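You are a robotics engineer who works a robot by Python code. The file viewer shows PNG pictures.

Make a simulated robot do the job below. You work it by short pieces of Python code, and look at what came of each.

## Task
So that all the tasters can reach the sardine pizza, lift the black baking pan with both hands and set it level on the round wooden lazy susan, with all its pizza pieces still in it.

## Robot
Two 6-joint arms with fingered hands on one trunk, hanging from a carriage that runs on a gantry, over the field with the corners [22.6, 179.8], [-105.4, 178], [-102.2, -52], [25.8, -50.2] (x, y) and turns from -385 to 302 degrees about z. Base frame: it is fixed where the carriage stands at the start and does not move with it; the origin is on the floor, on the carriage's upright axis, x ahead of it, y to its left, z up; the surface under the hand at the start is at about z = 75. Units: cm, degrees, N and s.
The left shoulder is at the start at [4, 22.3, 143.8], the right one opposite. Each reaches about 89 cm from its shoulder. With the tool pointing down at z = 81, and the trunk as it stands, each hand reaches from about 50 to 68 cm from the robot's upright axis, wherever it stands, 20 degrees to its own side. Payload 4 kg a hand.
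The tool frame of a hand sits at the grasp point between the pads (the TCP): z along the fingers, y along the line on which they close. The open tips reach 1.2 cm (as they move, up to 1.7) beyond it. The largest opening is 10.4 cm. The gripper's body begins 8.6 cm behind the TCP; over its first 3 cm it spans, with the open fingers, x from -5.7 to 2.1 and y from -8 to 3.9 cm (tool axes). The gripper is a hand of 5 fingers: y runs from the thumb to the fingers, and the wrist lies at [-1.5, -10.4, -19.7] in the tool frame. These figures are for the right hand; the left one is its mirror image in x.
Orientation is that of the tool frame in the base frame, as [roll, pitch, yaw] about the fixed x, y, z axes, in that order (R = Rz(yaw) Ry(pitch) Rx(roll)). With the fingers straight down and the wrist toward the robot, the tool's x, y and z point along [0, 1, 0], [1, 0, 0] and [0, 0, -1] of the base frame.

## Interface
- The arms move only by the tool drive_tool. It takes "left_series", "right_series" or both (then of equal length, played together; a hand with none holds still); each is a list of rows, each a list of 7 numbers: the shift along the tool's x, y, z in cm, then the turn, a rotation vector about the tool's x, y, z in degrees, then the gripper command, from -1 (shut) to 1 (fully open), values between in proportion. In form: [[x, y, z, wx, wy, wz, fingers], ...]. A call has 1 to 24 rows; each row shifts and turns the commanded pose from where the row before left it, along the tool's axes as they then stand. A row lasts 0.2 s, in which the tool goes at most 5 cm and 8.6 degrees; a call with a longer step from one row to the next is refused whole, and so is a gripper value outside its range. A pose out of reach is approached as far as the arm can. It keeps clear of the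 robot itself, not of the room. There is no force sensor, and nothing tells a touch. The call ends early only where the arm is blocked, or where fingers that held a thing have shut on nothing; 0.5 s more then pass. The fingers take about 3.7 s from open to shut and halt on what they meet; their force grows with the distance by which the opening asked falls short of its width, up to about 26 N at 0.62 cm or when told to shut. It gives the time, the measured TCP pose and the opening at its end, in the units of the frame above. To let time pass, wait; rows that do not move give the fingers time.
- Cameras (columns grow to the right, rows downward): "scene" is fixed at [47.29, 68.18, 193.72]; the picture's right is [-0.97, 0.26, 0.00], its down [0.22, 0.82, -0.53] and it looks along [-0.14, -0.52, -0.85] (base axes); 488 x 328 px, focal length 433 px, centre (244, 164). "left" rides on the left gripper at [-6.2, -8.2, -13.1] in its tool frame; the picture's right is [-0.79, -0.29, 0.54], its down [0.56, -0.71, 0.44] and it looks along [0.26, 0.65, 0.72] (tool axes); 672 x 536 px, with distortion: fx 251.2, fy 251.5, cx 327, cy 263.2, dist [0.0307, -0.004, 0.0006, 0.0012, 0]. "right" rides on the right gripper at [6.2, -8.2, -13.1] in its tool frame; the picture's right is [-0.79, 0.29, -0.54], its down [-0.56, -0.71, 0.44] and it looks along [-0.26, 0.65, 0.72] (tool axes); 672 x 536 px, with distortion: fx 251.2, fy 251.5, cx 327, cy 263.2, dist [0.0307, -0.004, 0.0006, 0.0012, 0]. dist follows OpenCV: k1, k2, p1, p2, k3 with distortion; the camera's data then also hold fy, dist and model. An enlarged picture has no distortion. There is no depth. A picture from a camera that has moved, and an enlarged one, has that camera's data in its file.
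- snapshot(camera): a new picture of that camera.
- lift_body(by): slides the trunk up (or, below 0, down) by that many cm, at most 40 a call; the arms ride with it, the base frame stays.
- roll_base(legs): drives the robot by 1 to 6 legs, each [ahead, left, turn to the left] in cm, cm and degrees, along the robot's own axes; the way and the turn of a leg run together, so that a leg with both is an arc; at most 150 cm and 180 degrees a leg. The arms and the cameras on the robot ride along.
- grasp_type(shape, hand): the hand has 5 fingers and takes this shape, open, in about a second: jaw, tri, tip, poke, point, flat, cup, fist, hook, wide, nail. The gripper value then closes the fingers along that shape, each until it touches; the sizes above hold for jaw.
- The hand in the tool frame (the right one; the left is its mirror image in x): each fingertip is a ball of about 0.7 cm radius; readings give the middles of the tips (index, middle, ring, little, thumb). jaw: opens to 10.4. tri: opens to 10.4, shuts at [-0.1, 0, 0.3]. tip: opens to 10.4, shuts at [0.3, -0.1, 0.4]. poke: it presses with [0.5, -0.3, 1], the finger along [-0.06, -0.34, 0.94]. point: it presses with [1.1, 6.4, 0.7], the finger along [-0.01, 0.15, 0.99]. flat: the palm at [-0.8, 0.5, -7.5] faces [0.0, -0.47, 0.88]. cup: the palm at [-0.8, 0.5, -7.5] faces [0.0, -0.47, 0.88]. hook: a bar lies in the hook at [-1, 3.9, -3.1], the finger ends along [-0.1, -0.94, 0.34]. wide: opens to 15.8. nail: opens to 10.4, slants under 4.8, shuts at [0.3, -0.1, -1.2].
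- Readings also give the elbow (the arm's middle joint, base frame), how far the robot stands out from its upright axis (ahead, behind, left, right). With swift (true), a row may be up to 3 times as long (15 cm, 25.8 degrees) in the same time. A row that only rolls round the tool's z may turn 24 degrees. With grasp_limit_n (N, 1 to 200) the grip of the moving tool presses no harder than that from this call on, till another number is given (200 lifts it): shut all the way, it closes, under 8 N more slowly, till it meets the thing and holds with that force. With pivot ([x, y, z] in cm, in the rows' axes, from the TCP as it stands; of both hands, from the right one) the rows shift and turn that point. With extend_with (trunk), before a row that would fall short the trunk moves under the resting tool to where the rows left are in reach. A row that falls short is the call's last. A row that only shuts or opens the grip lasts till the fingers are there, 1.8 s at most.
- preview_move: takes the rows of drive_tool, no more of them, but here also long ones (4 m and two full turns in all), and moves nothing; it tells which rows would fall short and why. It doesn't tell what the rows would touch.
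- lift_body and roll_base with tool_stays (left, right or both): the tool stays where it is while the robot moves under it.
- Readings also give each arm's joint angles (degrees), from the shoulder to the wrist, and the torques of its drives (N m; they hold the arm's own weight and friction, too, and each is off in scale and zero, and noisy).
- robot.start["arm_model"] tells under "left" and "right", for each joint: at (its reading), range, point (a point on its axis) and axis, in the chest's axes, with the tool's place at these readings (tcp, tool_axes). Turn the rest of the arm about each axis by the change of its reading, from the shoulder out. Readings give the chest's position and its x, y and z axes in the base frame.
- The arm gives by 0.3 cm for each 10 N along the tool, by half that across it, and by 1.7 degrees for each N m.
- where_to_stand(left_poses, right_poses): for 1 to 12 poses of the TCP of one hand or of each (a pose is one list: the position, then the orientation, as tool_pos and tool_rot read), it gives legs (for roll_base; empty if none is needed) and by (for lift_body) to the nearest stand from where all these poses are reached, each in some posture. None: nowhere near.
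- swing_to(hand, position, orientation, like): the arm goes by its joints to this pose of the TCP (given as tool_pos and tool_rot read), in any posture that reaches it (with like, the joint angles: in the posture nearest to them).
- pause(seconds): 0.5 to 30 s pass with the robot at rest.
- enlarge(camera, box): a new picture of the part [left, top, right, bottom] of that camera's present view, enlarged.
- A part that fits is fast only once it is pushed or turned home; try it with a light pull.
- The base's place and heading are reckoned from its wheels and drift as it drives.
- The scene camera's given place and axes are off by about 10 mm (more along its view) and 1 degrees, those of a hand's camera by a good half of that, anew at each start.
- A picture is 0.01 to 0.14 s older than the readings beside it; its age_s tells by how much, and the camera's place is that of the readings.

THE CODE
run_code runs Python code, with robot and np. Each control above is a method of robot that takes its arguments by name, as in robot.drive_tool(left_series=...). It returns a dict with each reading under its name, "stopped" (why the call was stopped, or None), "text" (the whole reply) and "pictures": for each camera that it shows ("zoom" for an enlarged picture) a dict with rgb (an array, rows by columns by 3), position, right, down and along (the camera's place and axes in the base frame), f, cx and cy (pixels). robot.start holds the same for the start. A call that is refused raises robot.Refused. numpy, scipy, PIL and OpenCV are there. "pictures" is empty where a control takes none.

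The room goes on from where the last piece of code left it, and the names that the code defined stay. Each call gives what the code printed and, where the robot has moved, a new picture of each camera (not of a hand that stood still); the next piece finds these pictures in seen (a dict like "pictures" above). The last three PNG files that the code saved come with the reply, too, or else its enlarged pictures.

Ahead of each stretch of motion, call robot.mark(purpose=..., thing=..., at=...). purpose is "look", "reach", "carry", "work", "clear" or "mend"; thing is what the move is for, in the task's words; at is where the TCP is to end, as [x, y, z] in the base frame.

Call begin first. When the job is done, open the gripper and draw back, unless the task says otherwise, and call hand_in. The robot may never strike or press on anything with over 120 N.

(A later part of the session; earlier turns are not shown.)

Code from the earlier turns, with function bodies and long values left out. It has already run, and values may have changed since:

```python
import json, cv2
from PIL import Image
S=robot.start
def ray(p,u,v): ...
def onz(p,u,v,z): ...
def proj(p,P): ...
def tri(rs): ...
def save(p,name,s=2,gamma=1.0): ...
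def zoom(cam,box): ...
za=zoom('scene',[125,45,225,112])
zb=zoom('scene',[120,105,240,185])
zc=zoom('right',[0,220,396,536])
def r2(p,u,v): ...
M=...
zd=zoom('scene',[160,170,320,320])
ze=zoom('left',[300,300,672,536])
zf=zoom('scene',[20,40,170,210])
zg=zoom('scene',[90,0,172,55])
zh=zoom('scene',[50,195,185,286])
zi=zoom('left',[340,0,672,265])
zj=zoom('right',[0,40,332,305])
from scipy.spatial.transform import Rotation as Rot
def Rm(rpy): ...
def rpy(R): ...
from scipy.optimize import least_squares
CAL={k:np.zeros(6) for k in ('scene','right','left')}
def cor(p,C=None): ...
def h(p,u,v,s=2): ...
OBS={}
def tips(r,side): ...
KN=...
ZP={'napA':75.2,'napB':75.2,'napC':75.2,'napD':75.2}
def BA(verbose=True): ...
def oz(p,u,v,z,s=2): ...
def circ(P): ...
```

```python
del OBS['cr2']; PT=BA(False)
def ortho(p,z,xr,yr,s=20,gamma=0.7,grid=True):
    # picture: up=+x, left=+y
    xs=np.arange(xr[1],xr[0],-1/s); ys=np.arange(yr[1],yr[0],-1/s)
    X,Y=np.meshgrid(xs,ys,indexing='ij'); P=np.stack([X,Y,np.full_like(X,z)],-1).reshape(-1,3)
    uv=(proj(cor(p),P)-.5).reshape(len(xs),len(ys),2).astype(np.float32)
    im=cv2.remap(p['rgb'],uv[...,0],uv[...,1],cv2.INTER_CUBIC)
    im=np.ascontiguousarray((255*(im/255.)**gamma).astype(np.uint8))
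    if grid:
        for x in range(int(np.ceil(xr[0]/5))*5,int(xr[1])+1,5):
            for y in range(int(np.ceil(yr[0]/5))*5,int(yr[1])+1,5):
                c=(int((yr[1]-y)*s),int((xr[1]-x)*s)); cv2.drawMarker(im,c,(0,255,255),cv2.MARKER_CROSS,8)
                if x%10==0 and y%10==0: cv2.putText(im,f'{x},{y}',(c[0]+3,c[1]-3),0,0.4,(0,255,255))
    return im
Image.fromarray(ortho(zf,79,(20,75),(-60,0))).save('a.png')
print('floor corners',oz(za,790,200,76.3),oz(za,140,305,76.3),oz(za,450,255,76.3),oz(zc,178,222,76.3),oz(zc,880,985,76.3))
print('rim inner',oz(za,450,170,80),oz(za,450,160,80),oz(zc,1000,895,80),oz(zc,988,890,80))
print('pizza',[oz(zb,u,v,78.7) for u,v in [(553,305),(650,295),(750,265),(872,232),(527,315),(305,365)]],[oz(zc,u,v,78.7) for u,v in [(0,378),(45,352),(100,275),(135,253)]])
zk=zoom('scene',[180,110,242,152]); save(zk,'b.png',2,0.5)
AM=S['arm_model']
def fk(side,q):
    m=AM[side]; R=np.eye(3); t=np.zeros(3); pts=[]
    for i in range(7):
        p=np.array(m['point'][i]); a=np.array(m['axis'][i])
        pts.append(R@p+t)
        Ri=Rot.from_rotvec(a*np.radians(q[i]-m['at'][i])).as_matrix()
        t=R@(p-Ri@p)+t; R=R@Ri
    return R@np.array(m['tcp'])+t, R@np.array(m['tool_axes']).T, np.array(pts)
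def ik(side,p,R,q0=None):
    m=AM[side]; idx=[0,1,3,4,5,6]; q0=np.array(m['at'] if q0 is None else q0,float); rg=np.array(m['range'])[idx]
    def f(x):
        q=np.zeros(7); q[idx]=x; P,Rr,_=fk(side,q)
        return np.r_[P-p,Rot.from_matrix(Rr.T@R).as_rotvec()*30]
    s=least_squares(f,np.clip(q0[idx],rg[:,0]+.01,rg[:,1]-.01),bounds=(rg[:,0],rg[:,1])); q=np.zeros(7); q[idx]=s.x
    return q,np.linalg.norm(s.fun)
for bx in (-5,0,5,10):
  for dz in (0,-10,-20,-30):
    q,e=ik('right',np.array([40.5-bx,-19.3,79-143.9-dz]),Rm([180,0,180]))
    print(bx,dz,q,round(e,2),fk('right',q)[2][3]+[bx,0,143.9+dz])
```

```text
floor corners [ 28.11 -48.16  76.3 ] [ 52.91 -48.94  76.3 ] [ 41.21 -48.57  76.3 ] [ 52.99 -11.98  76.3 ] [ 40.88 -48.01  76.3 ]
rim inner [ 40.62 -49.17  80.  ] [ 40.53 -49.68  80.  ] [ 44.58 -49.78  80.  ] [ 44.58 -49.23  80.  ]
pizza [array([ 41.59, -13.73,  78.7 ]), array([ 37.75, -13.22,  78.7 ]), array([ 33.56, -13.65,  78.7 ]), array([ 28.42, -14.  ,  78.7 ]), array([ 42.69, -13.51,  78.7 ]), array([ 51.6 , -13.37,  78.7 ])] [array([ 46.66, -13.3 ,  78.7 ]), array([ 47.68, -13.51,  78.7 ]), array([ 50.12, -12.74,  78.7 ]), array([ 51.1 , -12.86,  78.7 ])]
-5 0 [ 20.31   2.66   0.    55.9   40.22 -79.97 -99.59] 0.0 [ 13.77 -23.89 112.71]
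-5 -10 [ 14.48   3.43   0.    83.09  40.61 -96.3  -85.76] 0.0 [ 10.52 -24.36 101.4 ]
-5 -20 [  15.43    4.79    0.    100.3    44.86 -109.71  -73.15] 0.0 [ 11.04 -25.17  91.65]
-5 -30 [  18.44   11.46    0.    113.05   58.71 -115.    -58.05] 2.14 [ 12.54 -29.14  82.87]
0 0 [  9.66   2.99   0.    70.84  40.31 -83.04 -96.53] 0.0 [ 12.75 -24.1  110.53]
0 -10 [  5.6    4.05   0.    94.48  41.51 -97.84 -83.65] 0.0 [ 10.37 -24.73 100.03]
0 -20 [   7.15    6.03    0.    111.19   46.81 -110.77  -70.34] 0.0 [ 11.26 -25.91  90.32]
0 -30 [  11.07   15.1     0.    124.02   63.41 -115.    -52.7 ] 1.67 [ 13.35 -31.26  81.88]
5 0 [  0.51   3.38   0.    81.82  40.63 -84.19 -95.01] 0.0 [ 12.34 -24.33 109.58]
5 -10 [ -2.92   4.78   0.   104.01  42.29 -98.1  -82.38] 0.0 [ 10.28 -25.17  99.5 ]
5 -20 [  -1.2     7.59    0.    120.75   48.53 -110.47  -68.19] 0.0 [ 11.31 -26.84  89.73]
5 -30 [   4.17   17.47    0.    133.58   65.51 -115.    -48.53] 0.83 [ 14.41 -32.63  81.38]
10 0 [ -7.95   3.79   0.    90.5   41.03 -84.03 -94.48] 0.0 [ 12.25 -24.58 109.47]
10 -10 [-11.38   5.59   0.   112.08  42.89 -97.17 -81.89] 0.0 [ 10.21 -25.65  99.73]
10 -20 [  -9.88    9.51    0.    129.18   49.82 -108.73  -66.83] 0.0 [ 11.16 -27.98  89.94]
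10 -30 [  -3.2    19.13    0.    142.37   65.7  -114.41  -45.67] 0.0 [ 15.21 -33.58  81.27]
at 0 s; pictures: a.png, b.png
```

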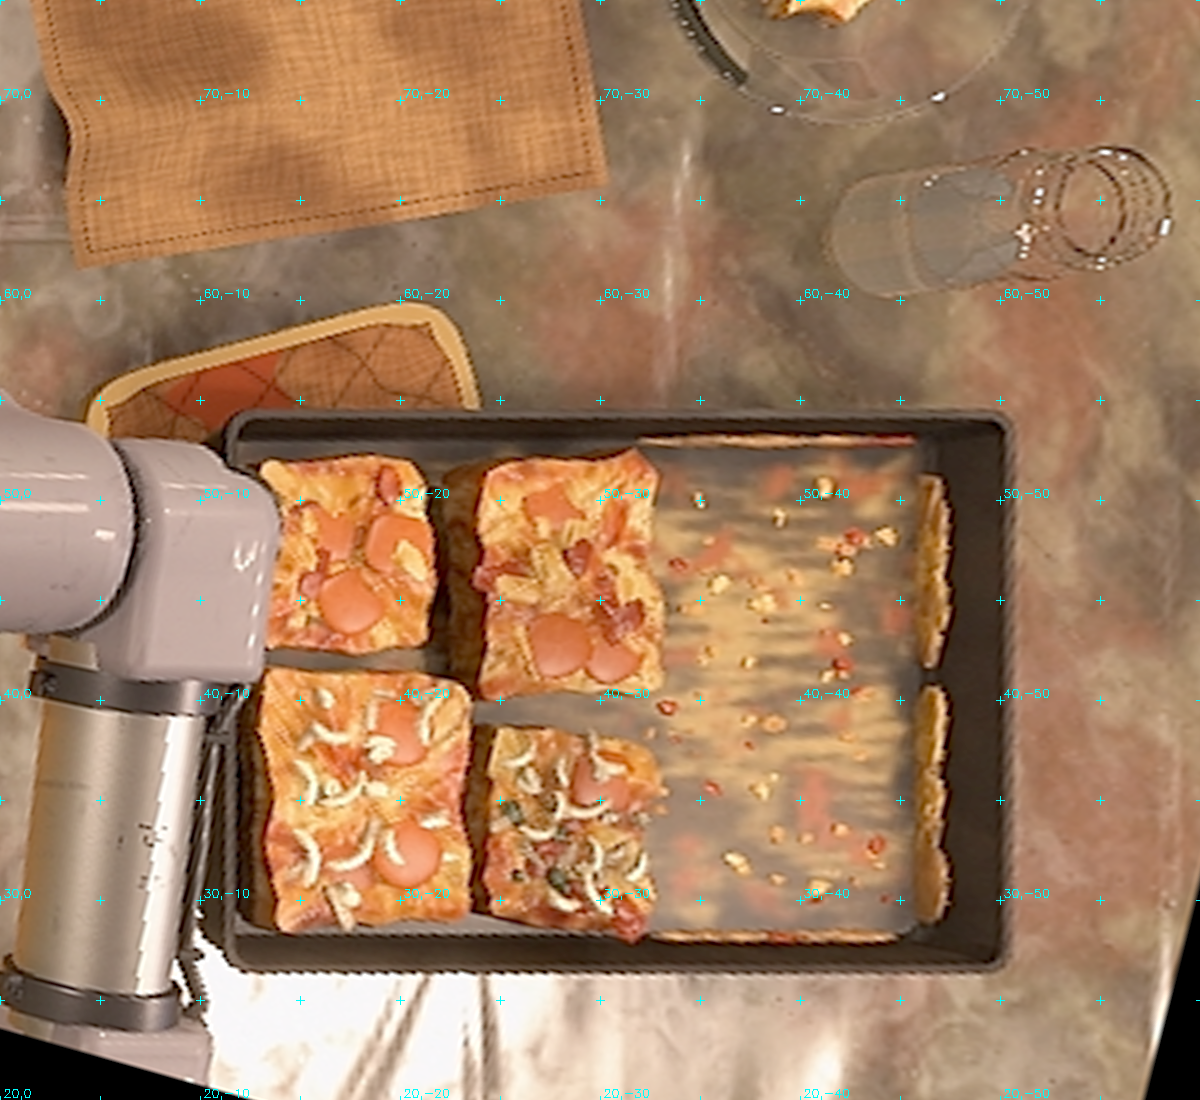

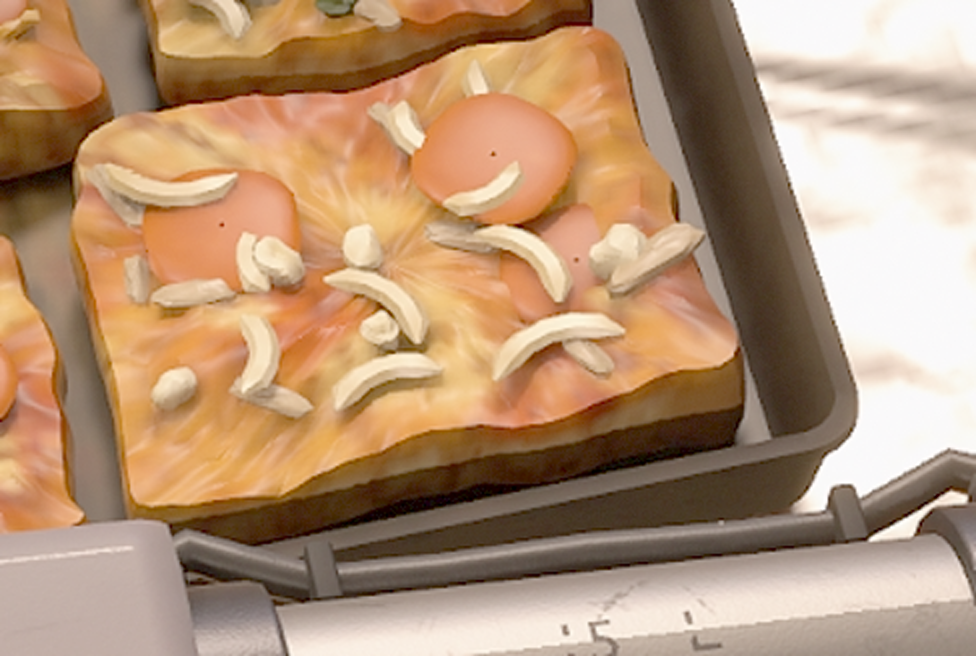

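```python
sc=S['pictures']['scene']
print('jar rim',tri([ray(cor(zh),185,231),ray(cor(S['pictures']['left']),308,257)]))
print('jar2 rim',tri([ray(cor(zf),200,46),ray(cor(zc),1165/2,385/2)]), oz(zf,425,175,75))
print('glass3',oz(sc,294,72,75,1),[oz(sc,296,49,z,1) for z in (85,88,91)])
print('green',oz(sc,330,307,76,1),oz(sc,270,325,76,1))
def smooth(n,ramp=0.3):
    t=(np.arange(n)+.5)/n; v=np.minimum(1,np.minimum(t,1-t)/ramp); v=np.sin(v*np.pi/2); return np.r_[0,np.cumsum(v)/v.sum()]
def gcmd(w): return float(np.clip(2*w/10.4-1,-1,1))
def pose(r,side): return np.array(r[side+'_tool_pos']),Rm(r[side+'_tool_rot'])
def rows_from(ps,gs):
    out=[]
    for (p0,R0),(p1,R1),g in zip(ps[:-1],ps[1:],gs):
        out.append([float(x) for x in np.r_[R0.T@(p1-p0),Rot.from_matrix(R0.T@R1).as_rotvec(degrees=True),g]])
    return out
def line(a,b,n):
    rv=Rot.from_matrix(a[1].T@b[1]).as_rotvec()
    return [(a[0]+(np.array(b[0])-a[0])*s,a[1]@Rot.from_rotvec(rv*s).as_matrix()) for s in smooth(n)]
def show(r):
    for k in r:
        if k not in('text','pictures','arm_model'): print(k,r[k])
RL=Rm([180,0,0]);RR=Rm([180,0,180])
for side,tg in (('left',([40.2,19.4,86],RL)),('right',([40.2,-19.4,86],RR))):
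    q=None
    for p,R in line(pose(S,side),tg,16)[::3]:
        q,e=ik(side,p-np.array(S['chest position']),R,q); print(side,p,q,round(e,2))
```

```text
jar rim (array([70.26, 22.92, 88.25]), [np.float64(0.051928235655240226), np.float64(0.05192823565524098)])
jar2 rim (array([ 63.16, -46.86,  86.86]), [np.float64(0.21147343138419952), np.float64(0.21147343138416996)]) [ 63.86 -48.31  75.  ]
glass3 [ -3.43 -37.6   75.  ] [array([ -3.53, -39.15,  85.  ]), array([ -2.14, -36.2 ,  88.  ]), array([ -0.76, -33.24,  91.  ])]
green [15.28 46.93 76.  ] [32.14 47.16 76.  ]
left [58.77 20.52 93.87] [ 17.82  -8.85   0.    79.51  -9.61 -60.46   1.85] 0.0
left [56.75 20.4  93.01] [ 14.82  -6.99   0.    83.94  -0.7  -62.29 -10.11] 0.0
left [52.45 20.14 91.19] [ 10.14  -2.34   0.    89.84  16.95 -68.19 -32.72] 0.0
left [48.   19.87 89.31] [  7.4    1.89   0.    91.68  31.19 -76.18 -53.39] 0.0
left [43.57 19.6  87.43] [  6.21   3.97   0.    90.59  39.36 -85.77 -72.81] 0.0
left [40.44 19.41 86.1 ] [  5.84   3.8    0.    88.9   40.85 -93.13 -86.27] 0.0
right [ 51.9  -34.32 104.85] [  9.93  15.95   0.   109.76  14.29 -81.92   5.38] 0.0
right [ 50.63 -32.7  102.8 ] [  7.    16.51   0.   110.4   20.47 -79.44  -3.13] 0.0
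right [ 47.92 -29.24  98.43] [  3.15  16.4    0.   109.03  32.73 -77.39 -23.77] 0.0
right [ 45.12 -25.67  93.92] [  2.33  13.84   0.   104.22  41.67 -80.75 -46.97] 0.0
right [ 42.32 -22.11  89.42] [  3.79   8.85   0.    96.46  44.08 -87.96 -70.09] 0.0
right [ 40.35 -19.59  86.24] [  5.65   4.33   0.    89.34  41.39 -93.31 -86.11] 0.0
at 0 s; pictures: none, as the robot has not moved
```

```python
robot.mark(purpose='reach',thing='black baking pan',at=[40.2,-10.8,86])
r=robot.roll_base(legs=[[0,-30,0]]); show(r); R1=r
```

```text
stopped None
time 2.3
left_tool_pos [58.68, -9.05, 93.83]
left_tool_rot [-179.9, -0.1, 90.2]
left_width 10.37
left_shape jaw
left_fingertips [[-1.08, 5.83, 0.34], [0.98, 5.9, 0.36], [3.1, 5.87, -0.03], [5.59, 5.49, -1.76], [-0.02, -5.9, 0.21]]
left_joint angles [17.6, -8.7, 0.0, 79.8, -9.4, -60.5, 1.8]
left_joint torques [12.99, -3.87, 0.68, 7.62, -0.79, 0.67, 0.16]
left_elbow [17.25, -12.51, 112.17]
right_tool_pos [52.05, -63.98, 104.77]
right_tool_rot [-180.0, -0.1, 90.2]
right_width 10.35
right_shape jaw
right_fingertips [[1.05, 5.7, 0.24], [-1.02, 5.92, 0.45], [-3.11, 5.91, 0.03], [-5.56, 5.48, -1.84], [0.0, -5.88, 0.19]]
right_joint angles [9.9, 15.7, 0.0, 109.9, 14.1, -82.2, 5.4]
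right_joint torques [12.03, 6.03, 1.55, 6.07, -0.82, 0.79, 0.0]
right_elbow [12.86, -61.54, 111.59]
trunk travel left (down, up) [-61.1, 18.9]
robot x, y, heading [-0.17, -29.76, 0.1]
stands out [66.4, 9.4, 28.6, 40.5]
chest position [-0.09, -30.09, 143.72]
chest axes [[1.0, 0.0036, 0.0], [-0.0036, 1.0, -0.0001], [0.0, 0.0001, 1.0]]
at 2 s; pictures: scene, right, left
```

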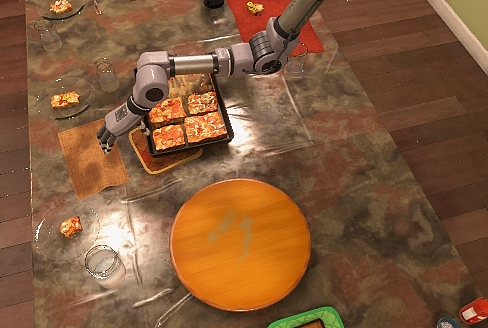

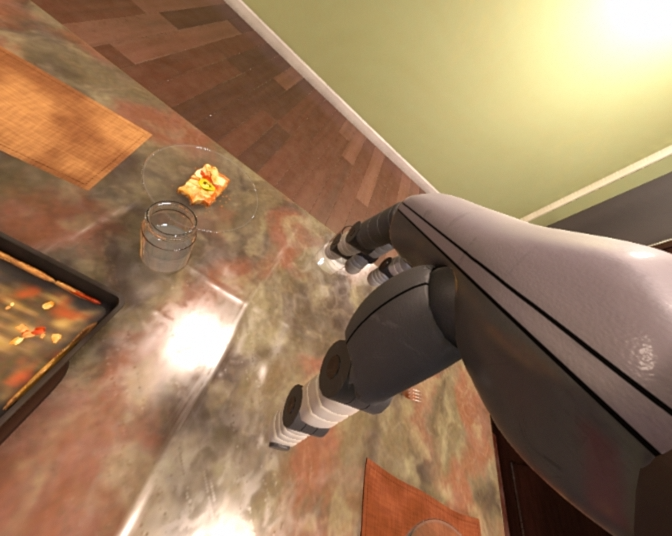

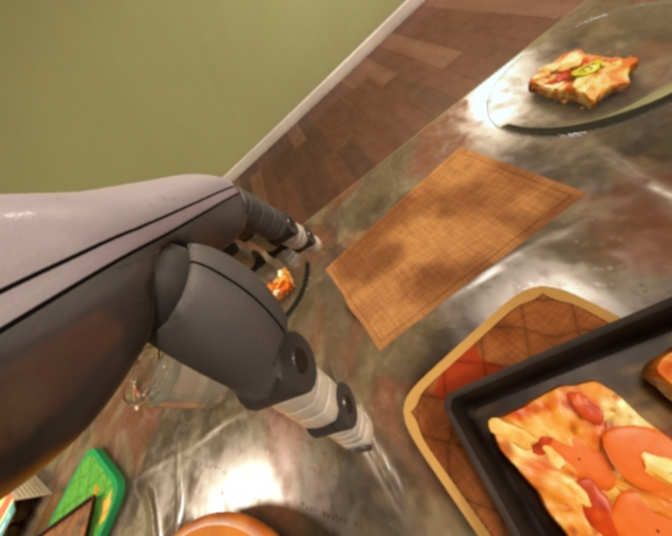

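```python
def zoom(cam,box):
    p=robot.enlarge(camera=cam,box=box)['pictures']['zoom']; p['cam']=cam; return p
P1=dict(seen)
for k,p in P1.items(): p['cam']=k
y1=zoom('scene',[122,100,240,180]); save(y1,'a.png',2,0.6)
y2=zoom('right',[0,120,415,450]); save(y2,'b.png',2,0.6)
y3=zoom('left',[300,240,672,536]); save(y3,'c.png',2,0.6)
```

```text
at 2 s; pictures: a.png, b.png, c.png
```

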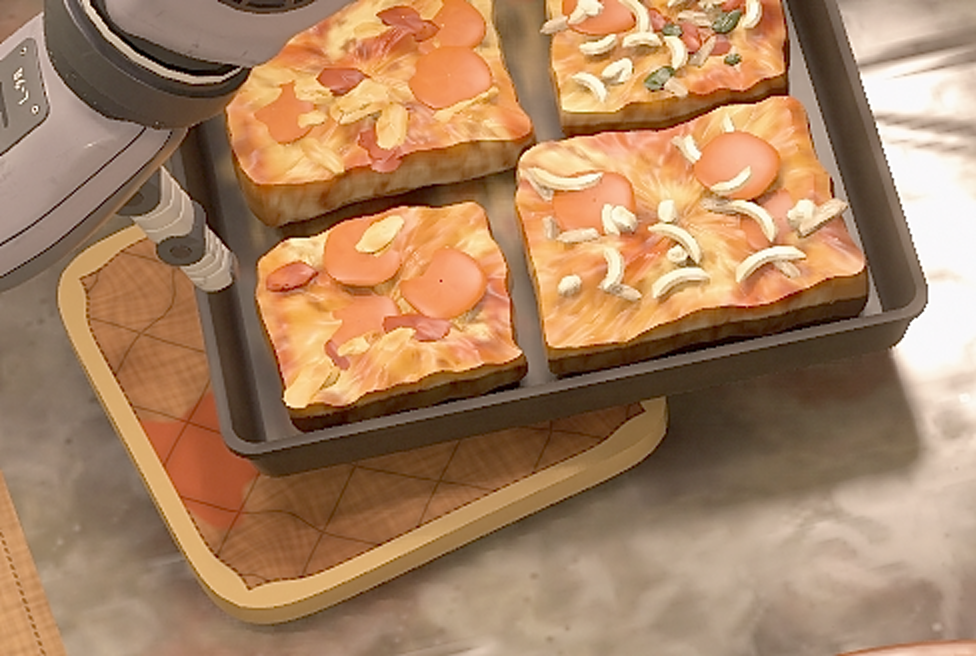

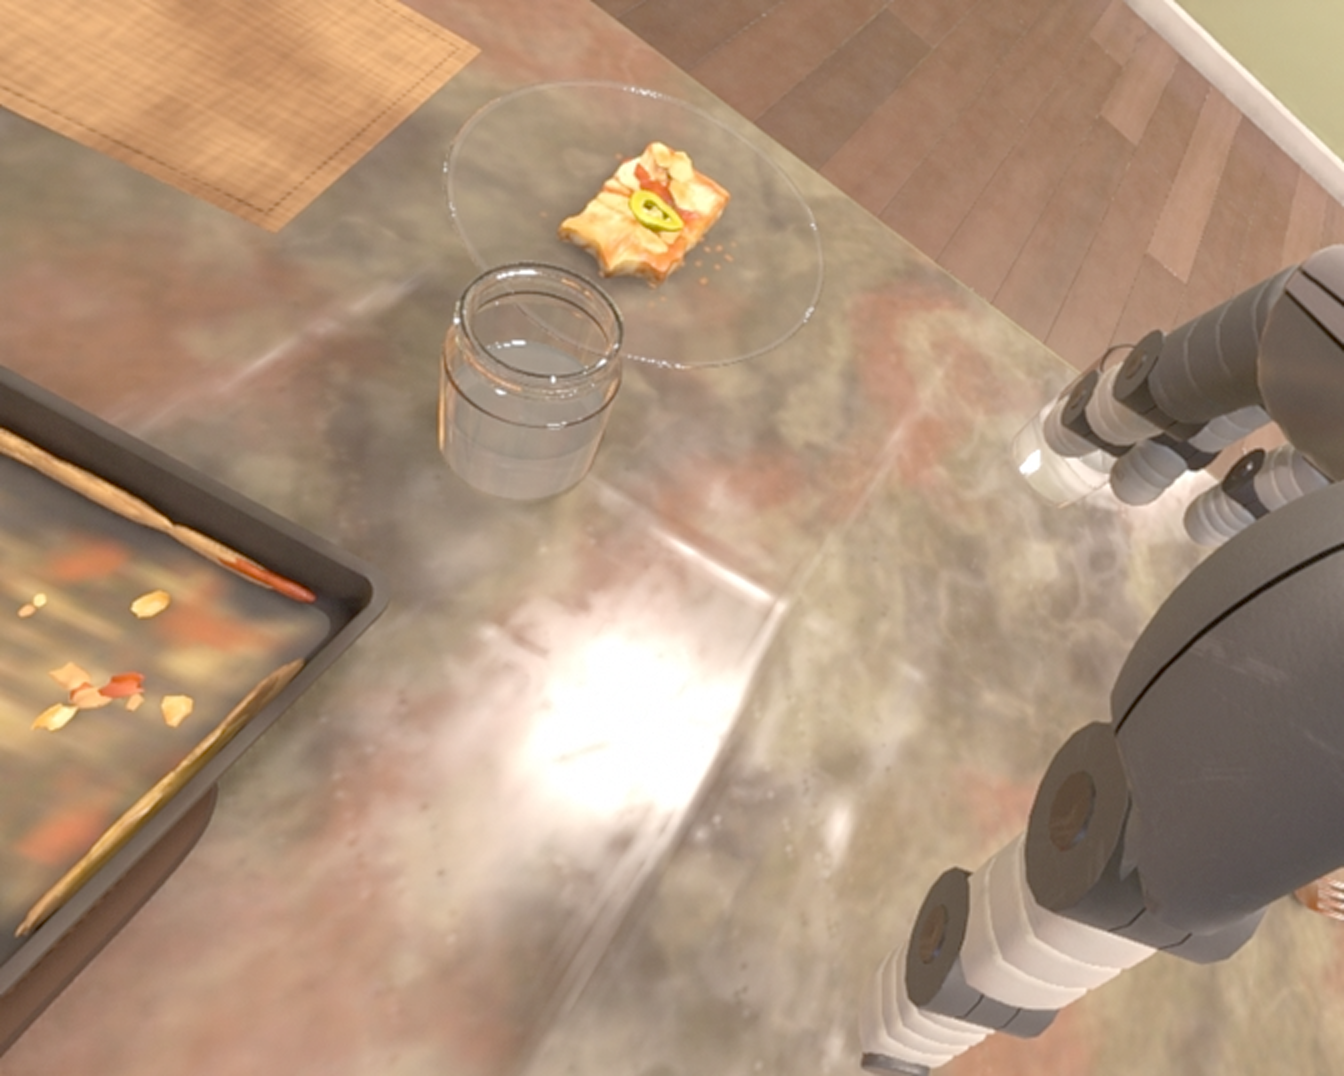

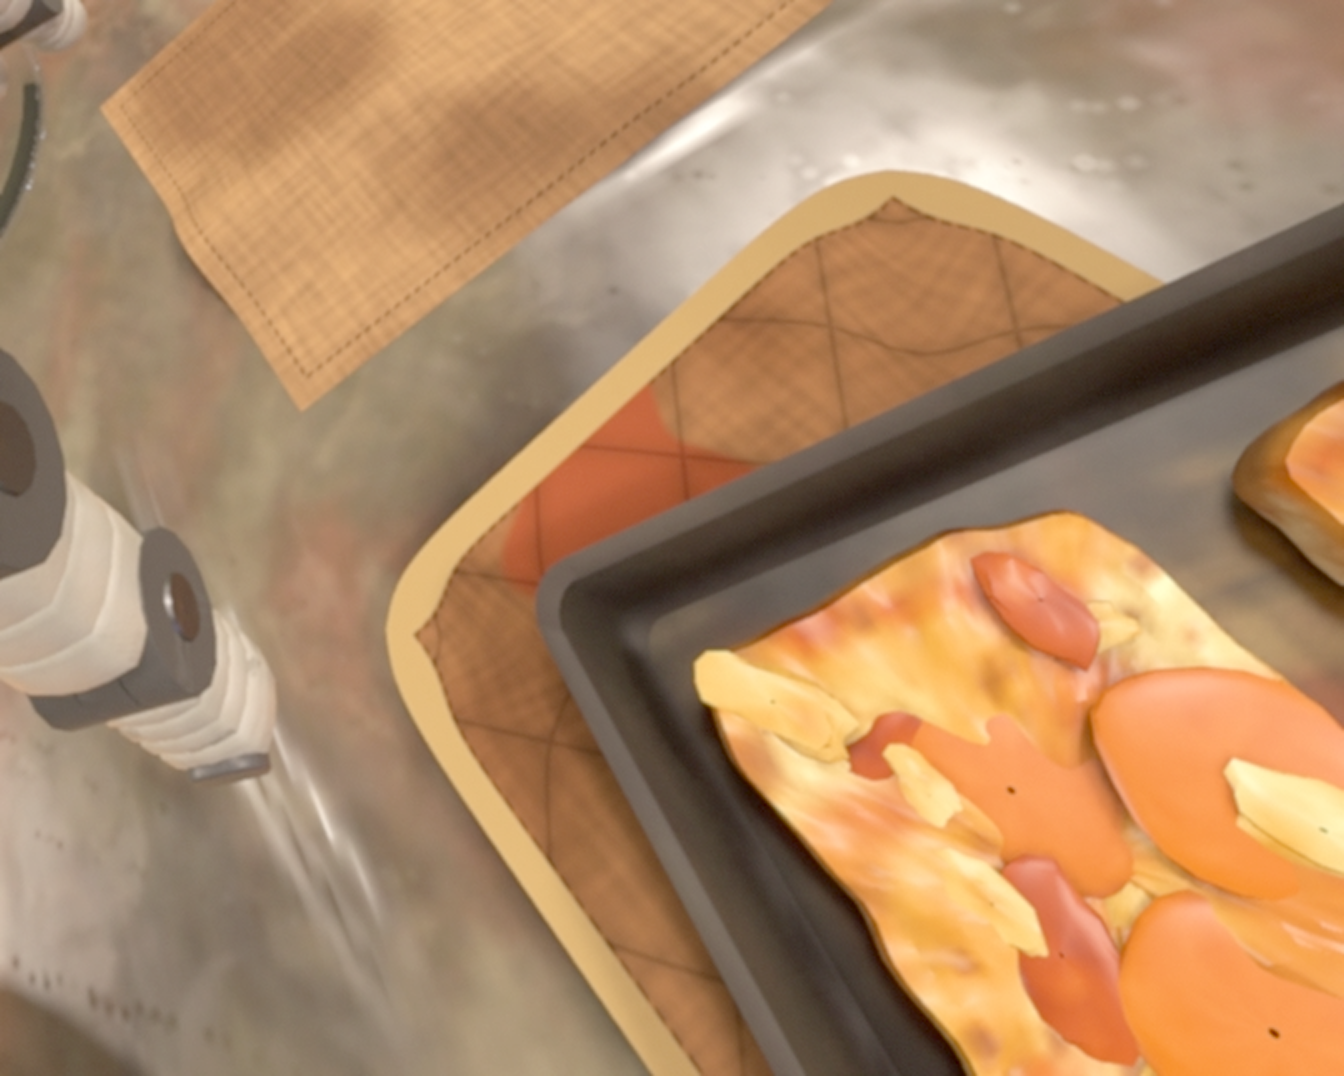

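```python
for p in [zc,zj,ze,zi,S['pictures']['left'],S['pictures']['right']]: p['stand']=0; p['shot']=p['cam']+'0'
for p in [y2,y3,P1['left'],P1['right']]: p['stand']=1; p['shot']=p['cam']+'1'
REF=1
def stand_T(c):
    return Rot.from_euler('z',c[2],degrees=True).as_matrix(),np.array([c[0],c[1],0])
def cor(p,C=None):
    C=C or CAL; c=C[p['cam']].copy()
    if p.get('shot') in C: c=c+C[p['shot']]
    R=np.stack([p['right'],p['down'],p['along']],1)
    q=dict(p); pos=np.array(p['position'])+R@c[3:]
    R2=R@Rot.from_rotvec(np.radians(c[:3])).as_matrix()
    k='st%s'%p.get('stand')
    if k in C:
        Rs,t=stand_T(C[k]); pos=Rs@pos+t; R2=Rs@R2
    q['position']=pos; q['right'],q['down'],q['along']=R2.T
    return q
def BA(verbose=True):
    names=list(OBS)
    for n in names:
        for p,u,v in OBS[n]:
            if 'shot' in p:
                CAL.setdefault(p['shot'],np.zeros(6)); CAL.setdefault('st%d'%p['stand'],np.zeros(3))
    keys=list(CAL); off=np.r_[0,np.cumsum([len(CAL[k]) for k in keys])]; N=off[-1]
    def sig(k):
        if k=='scene': return [.8,.8,.8,1,1,1.5]
        if k in('left','right'): return [.45,.45,.45,.5,.5,.7]
        if k=='st%d'%REF: return [.002]*3
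        if k.startswith('st'): return [.4,.4,.3]
        return [.1,.1,.1,.06,.06,.06]
    sg=np.concatenate([sig(k) for k in keys])
    P0=[tri([ray(cor(p),u,v) for p,u,v in OBS[n]])[0] for n in names]
    def res(x):
        C={k:x[off[i]:off[i+1]] for i,k in enumerate(keys)}; cache={}
        def cc(p):
            if id(p) not in cache: cache[id(p)]=cor(p,C)
            return cache[id(p)]
        r=list(x[:N]/sg)
        for j,n in enumerate(names):
            P=x[N+3*j:N+3+3*j]
            for p,u,v in OBS[n]:
                s_=np.hypot(0.8,p['f']*0.001) if p['cam']!='scene' else 0.8
                r+=list((proj(cc(p),P)[0]-[u,v])/s_)
            if n in ZP: r.append((P[2]-ZP[n])/0.7)
        for kn in KN:
            P,(p,u,v)=kn[:2]; st=kn[2] if len(kn)>2 else 0
            Rs,t=stand_T(C['st%d'%st]); P=Rs@P+t
            q=cc(p); d=np.linalg.norm(P-q['position'])
            r+=list((proj(q,P)[0]-[u,v])/(p['f']*0.2/d))
        return np.array(r)
    x0=np.concatenate([CAL[k] for k in keys]+P0)
    s=least_squares(res,x0,loss='soft_l1',f_scale=2,x_scale='jac')
    for i,k in enumerate(keys): CAL[k]=s.x[off[i]:off[i+1]].copy()
    sd=np.sqrt(np.diag(np.linalg.inv(s.jac.T@s.jac)))
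    PT={n:s.x[N+3*j:N+3+3*j] for j,n in enumerate(names)}
    print('cost',s.cost,len(s.fun)-len(s.x))
    for i,k in enumerate(keys): print(k,CAL[k],sd[off[i]:off[i+1]])
    if verbose:
        for j,n in enumerate(names): print(n,PT[n],sd[N+3*j:N+3+3*j],[round(float(np.linalg.norm(proj(cor(p),PT[n])[0]-[u,v])),1) for p,u,v in OBS[n]])
    return PT
OBS['napA'].append(h(y3,100,107)); OBS['napB'].append(h(y3,303,411))
OBS['holder9'].append(h(y3,894,198)); OBS['holder10']+=[h(y3,415,634),h(y1,248,589)]
OBS['tom6']+=[h(y3,1273,1033),h(y1,441,281)]
OBS['tomb']=[h(y3,1011,790),h(zc,184,384)]
OBS['napC'].append(h(y2,276,232)); OBS['napD'].append(h(y2,482,50))
OBS['crumb5'].append(h(y2,151,604))
OBS['crumb6']=[h(y2,177,710),h(za,273,320)]
del OBS['corner8']
PT=BA()
for z in (79.5,80,80.5):
    print(z,'left wall outer: scene',[oz(y1,u,v,z) for u,v in [(300,448),(600,384),(880,324)]],'L',[oz(y3,u,v,z) for u,v in [(570,690),(772,1072)]],'R',oz(zc,0,234,z))
    print('   far wall outer: L',[oz(y3,u,v,z) for u,v in [(750,469),(1170,282)]],'R',oz(zc,590,357,z),oz(zc,985,580,z),'R1',oz(y2,0,365,z))
    print('   right wall outer: R1',[oz(y2,u,v,z) for u,v in [(217,781),(2,993)]],'R',oz(zc,1036,765,z),oz(zc,947,1070,z),'sc',oz(za,450,160,z))
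```

```text
cost 13.639424808479689 71
scene [-0.07  0.8  -0.17  0.4   0.18 -0.4 ] [0.27 0.3  0.25 0.65 0.58 0.54]
right [-0.31  0.28 -0.47  0.19 -0.4   0.22] [0.28 0.3  0.2  0.26 0.28 0.25]
left [ 0.16 -0.28 -0.13  0.21 -0.2   0.78] [0.28 0.29 0.24 0.29 0.22 0.21]
right0 [ 0.02  0.01  0.01  0.   -0.02 -0.  ] [0.09 0.09 0.09 0.06 0.06 0.06]
st0 [ 0.07  0.03 -0.05] [0.14 0.23 0.15]
right1 [-0.04  0.   -0.03 -0.    0.02  0.  ] [0.1  0.09 0.1  0.06 0.06 0.06]
st1 [-0. -0.  0.] [0. 0. 0.]
left1 [-0.01 -0.03 -0.   -0.    0.    0.01] [0.1  0.1  0.1  0.06 0.06 0.06]
left0 [ 0.02  0.02 -0.    0.01 -0.   -0.01] [0.09 0.09 0.1  0.06 0.06 0.06]
crumb0 [ 46.81 -35.86  76.93] [0.21 0.29 0.34] [0.3, 0.4]
crumb1 [ 39.52 -35.38  76.81] [0.21 0.29 0.35] [0.2, 0.2]
crumb2 [ 37.87 -35.82  76.78] [0.21 0.3  0.36] [0.1, 0.1]
crumb4 [ 38.68 -40.68  76.92] [0.21 0.32 0.38] [0.2, 0.1]
crumb5 [ 50.73 -43.4   76.87] [0.21 0.27 0.32] [0.0, 0.1, 0.1]
tom6 [ 45.03 -17.75  79.  ] [0.2  0.25 0.29] [0.7, 0.5, 0.3, 0.4]
tom7 [ 42.78 -27.67  79.38] [0.2  0.27 0.32] [1.2, 0.7]
holder9 [ 59.13 -23.43  76.57] [0.21 0.26 0.3 ] [0.2, 0.7, 0.5]
holder10 [54.84 -6.96 76.58] [0.23 0.26 0.29] [0.3, 1.0, 0.3, 0.3]
napA [78.22 -3.39 75.44] [0.26 0.27 0.3 ] [1.2, 0.6, 0.4, 0.5, 0.2]
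napB [62.09 -6.23 75.26] [0.24 0.26 0.29] [1.0, 0.2, 0.7, 1.0, 0.7]
napC [ 66.53 -33.84  75.15] [0.23 0.27 0.31] [0.2, 0.0, 0.3, 0.1]
napD [ 83.22 -31.07  75.3 ] [0.27 0.28 0.33] [0.1, 0.1, 0.2, 0.2]
ch1 [78.4   6.   77.63] [0.27 0.28 0.31] [0.3, 0.2, 0.3]
ch2 [82.05  4.79 77.38] [0.27 0.28 0.31] [0.6, 0.2, 1.2]
ch3 [82.18  6.44 77.21] [0.28 0.29 0.31] [0.5, 0.4, 0.3]
cr1 [78.4   8.83 75.99] [0.28 0.29 0.32] [0.1, 0.3, 0.2]
tomb [ 48.5  -16.82  78.77] [0.21 0.25 0.34] [0.0, 0.0]
crumb6 [ 48.21 -46.56  76.81] [0.21 0.27 0.33] [0.1, 0.1]
79.5 left wall outer: scene [array([ 51.75, -10.89,  79.5 ]), array([ 39.99, -10.88,  79.5 ]), array([ 28.72, -10.87,  79.5 ])] L [array([ 52.32, -10.53,  79.5 ]), array([ 46.14, -10.5 ,  79.5 ])] R [ 49.89 -10.41  79.5 ]
   far wall outer: L [array([ 54.71, -16.48,  79.5 ]), array([ 54.62, -25.06,  79.5 ])] R [ 54.7  -26.11  79.5 ] [ 54.26 -44.96  79.5 ] R1 [ 54.66 -35.48  79.5 ]
   right wall outer: R1 [array([ 46.69, -49.69,  79.5 ]), array([ 40.47, -49.59,  79.5 ])] R [ 48.88 -50.02  79.5 ] [ 39.71 -50.03  79.5 ] sc [ 40.52 -50.31  79.5 ]
80 left wall outer: scene [array([ 51.73, -10.54,  80.  ]), array([ 40.02, -10.53,  80.  ]), array([ 28.8 , -10.53,  80.  ])] L [array([ 52.3 , -10.62,  80.  ]), array([ 46.23, -10.59,  80.  ])] R [ 49.82 -10.64  80.  ]
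   far wall outer: L [array([ 54.64, -16.46,  80.  ]), array([ 54.55, -24.88,  80.  ])] R [ 54.56 -26.13  80.  ] [ 54.12 -44.74  80.  ] R1 [ 54.53 -35.77  80.  ]
   right wall outer: R1 [array([ 46.66, -49.8 ,  80.  ]), array([ 40.53, -49.7 ,  80.  ])] R [ 48.81 -49.74  80.  ] [ 39.76 -49.75  80.  ] sc [ 40.54 -49.79  80.  ]
80.5 left wall outer: scene [array([ 51.71, -10.19,  80.5 ]), array([ 40.05, -10.18,  80.5 ]), array([ 28.88, -10.18,  80.5 ])] L [array([ 52.28, -10.71,  80.5 ]), array([ 46.33, -10.68,  80.5 ])] R [ 49.74 -10.87  80.5 ]
   far wall outer: L [array([ 54.57, -16.44,  80.5 ]), array([ 54.49, -24.7 ,  80.5 ])] R [ 54.42 -26.16  80.5 ] [ 53.99 -44.53  80.5 ] R1 [ 54.39 -36.06  80.5 ]
   right wall outer: R1 [array([ 46.63, -49.91,  80.5 ]), array([ 40.58, -49.81,  80.5 ])] R [ 48.75 -49.46  80.5 ] [ 39.82 -49.47  80.5 ] sc [ 40.57 -49.27  80.5 ]
at 2 s; pictures: none, as the robot has not moved
```

```python
RR=Rot.from_euler('x',8,degrees=True).as_matrix()@Rm([180,0,180])
RL=Rot.from_euler('x',-8,degrees=True).as_matrix()@Rm([180,0,0])
print(RR[:,2],RL[:,2])
for z in (79,83.5,90): print(ik('right',np.array([40.2,-19.2,z-143.8]),RR))
HL=(np.array([40.2,-10.5,83.5]),RL); HR=(np.array([40.2,-49.7,83.5]),RR)
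n=18
Ls=rows_from(line(pose(R1,'left'),HL,n),[gcmd(2.2)]*n); Rs=rows_from(line(pose(R1,'right'),HR,n),[gcmd(2.2)]*n)
print(np.abs(np.array(Ls)).max(0),np.abs(np.array(Rs)).max(0))
pv=robot.preview_move(left_series=Ls,right_series=Rs); print(pv['text'])
```

```text
[ 0.    0.14 -0.99] [ 0.   -0.14 -0.99]
(array([  10.6 ,    6.58,    0.  ,   67.32,   51.94,  -83.4 , -100.3 ]), np.float64(1.4835486206766194e-11))
(array([  7.19,   7.5 ,   0.  ,  80.24,  52.44, -89.14, -92.66]), np.float64(4.662313950660819e-13))
(array([  4.93,   9.24,   0.  ,  94.8 ,  54.69, -96.27, -82.59]), np.float64(1.284497416503497e-13))
[1.21 1.22 0.71 0.46 0.45 6.39 0.58] [1.27 0.6  1.58 0.44 0.44 6.36 0.58]
every row is in reach
left fingertips at the last pose, as now bent (base frame): [[39.2, -16.3, 84.0], [41.3, -16.4, 83.9], [43.4, -16.4, 84.3], [45.8, -15.7, 86.0], [40.3, -4.7, 82.4]]
right fingertips at the last pose, as now bent (base frame): [[39.2, -44.0, 84.0], [41.3, -43.9, 84.0], [43.4, -43.9, 84.4], [45.8, -44.6, 86.1], [40.3, -55.6, 82.5]]
at 2 s; pictures: scene
```

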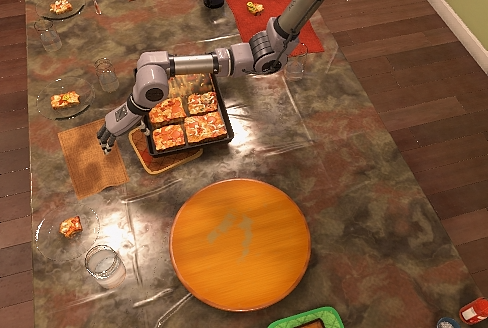

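```python
robot.mark(purpose='reach',thing='black baking pan',at=[40.2,-10.5,83.5])
r=robot.drive_tool(left_series=Ls,right_series=Rs); show(r); R2=r
```

```text
stopped None
time 6.3
left_tool_pos [40.24, -10.53, 83.41]
left_tool_rot [171.9, -0.2, -0.1]
left_width 2.1
left_shape jaw
left_fingertips [[-0.67, 1.74, 0.44], [1.0, 1.75, 0.44], [2.72, 1.89, -0.01], [4.68, 2.04, -1.14], [-0.03, -1.92, 0.3]]
left_joint angles [7.5, 7.6, 0.0, 79.5, 52.6, -89.1, -93.3]
left_joint torques [9.8, 0.43, 0.65, 6.75, 0.34, -0.26, 0.26]
left_elbow [11.61, -2.95, 110.27]
right_tool_pos [40.2, -49.78, 83.5]
right_tool_rot [172.2, 0.2, -179.9]
right_width 2.11
right_shape jaw
right_fingertips [[0.69, 1.81, 0.39], [-1.06, 1.82, 0.43], [-2.79, 1.78, 0.03], [-4.72, 2.06, -1.19], [-0.05, -1.94, 0.3]]
right_joint angles [7.0, 8.6, 0.0, 80.4, 53.4, -89.0, -92.8]
right_joint torques [10.53, 3.42, 1.42, 6.2, 0.19, 0.02, 0.04]
right_elbow [11.45, -57.29, 110.17]
left joints allow a turn about the tool's z of [80.0, -100.0]
right joints allow a turn about the tool's z of [100.0, -80.0]
trunk travel left (down, up) [-61.1, 18.9]
robot x, y, heading [-0.17, -29.81, 0.1]
stands out [46.5, 9.4, 37.3, 38.1]
chest position [-0.1, -30.13, 143.72]
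chest axes [[1.0, 0.0037, -0.0001], [-0.0037, 1.0, 0.0001], [0.0001, -0.0001, 1.0]]
at 6 s; pictures: scene, right, left
```

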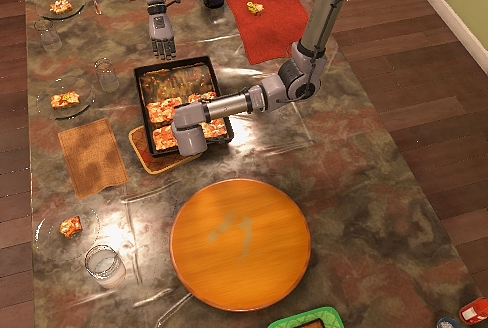

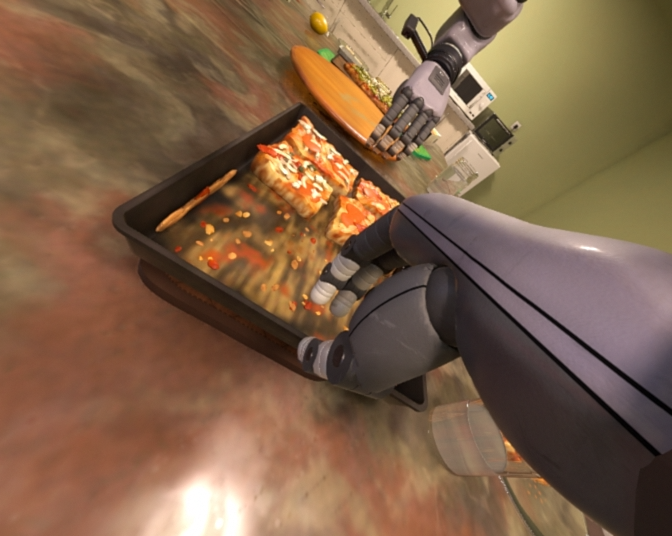

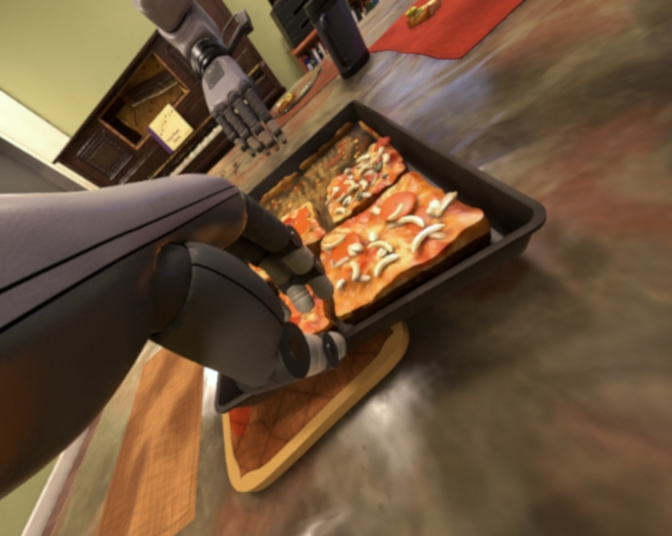

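```python
SHOT=2; STAND=1
def tag(p,cam):
    p['cam']=cam
    if cam!='scene': p['stand']=STAND; p['shot']=cam+str(SHOT)
    return p
def zoom(cam,box): return tag(robot.enlarge(camera=cam,box=box)['pictures']['zoom'],cam)
P2={k:tag(p,k) for k,p in seen.items()}
x1=zoom('right',[100,90,440,361]); save(x1,'a.png',2,0.6)
x2=zoom('left',[220,90,560,361]); save(x2,'b.png',2,0.6)
x3=zoom('left',[120,280,441,536]); save(x3,'c.png',2,0.6)
```

```text
at 6 s; pictures: a.png, b.png, c.png
```

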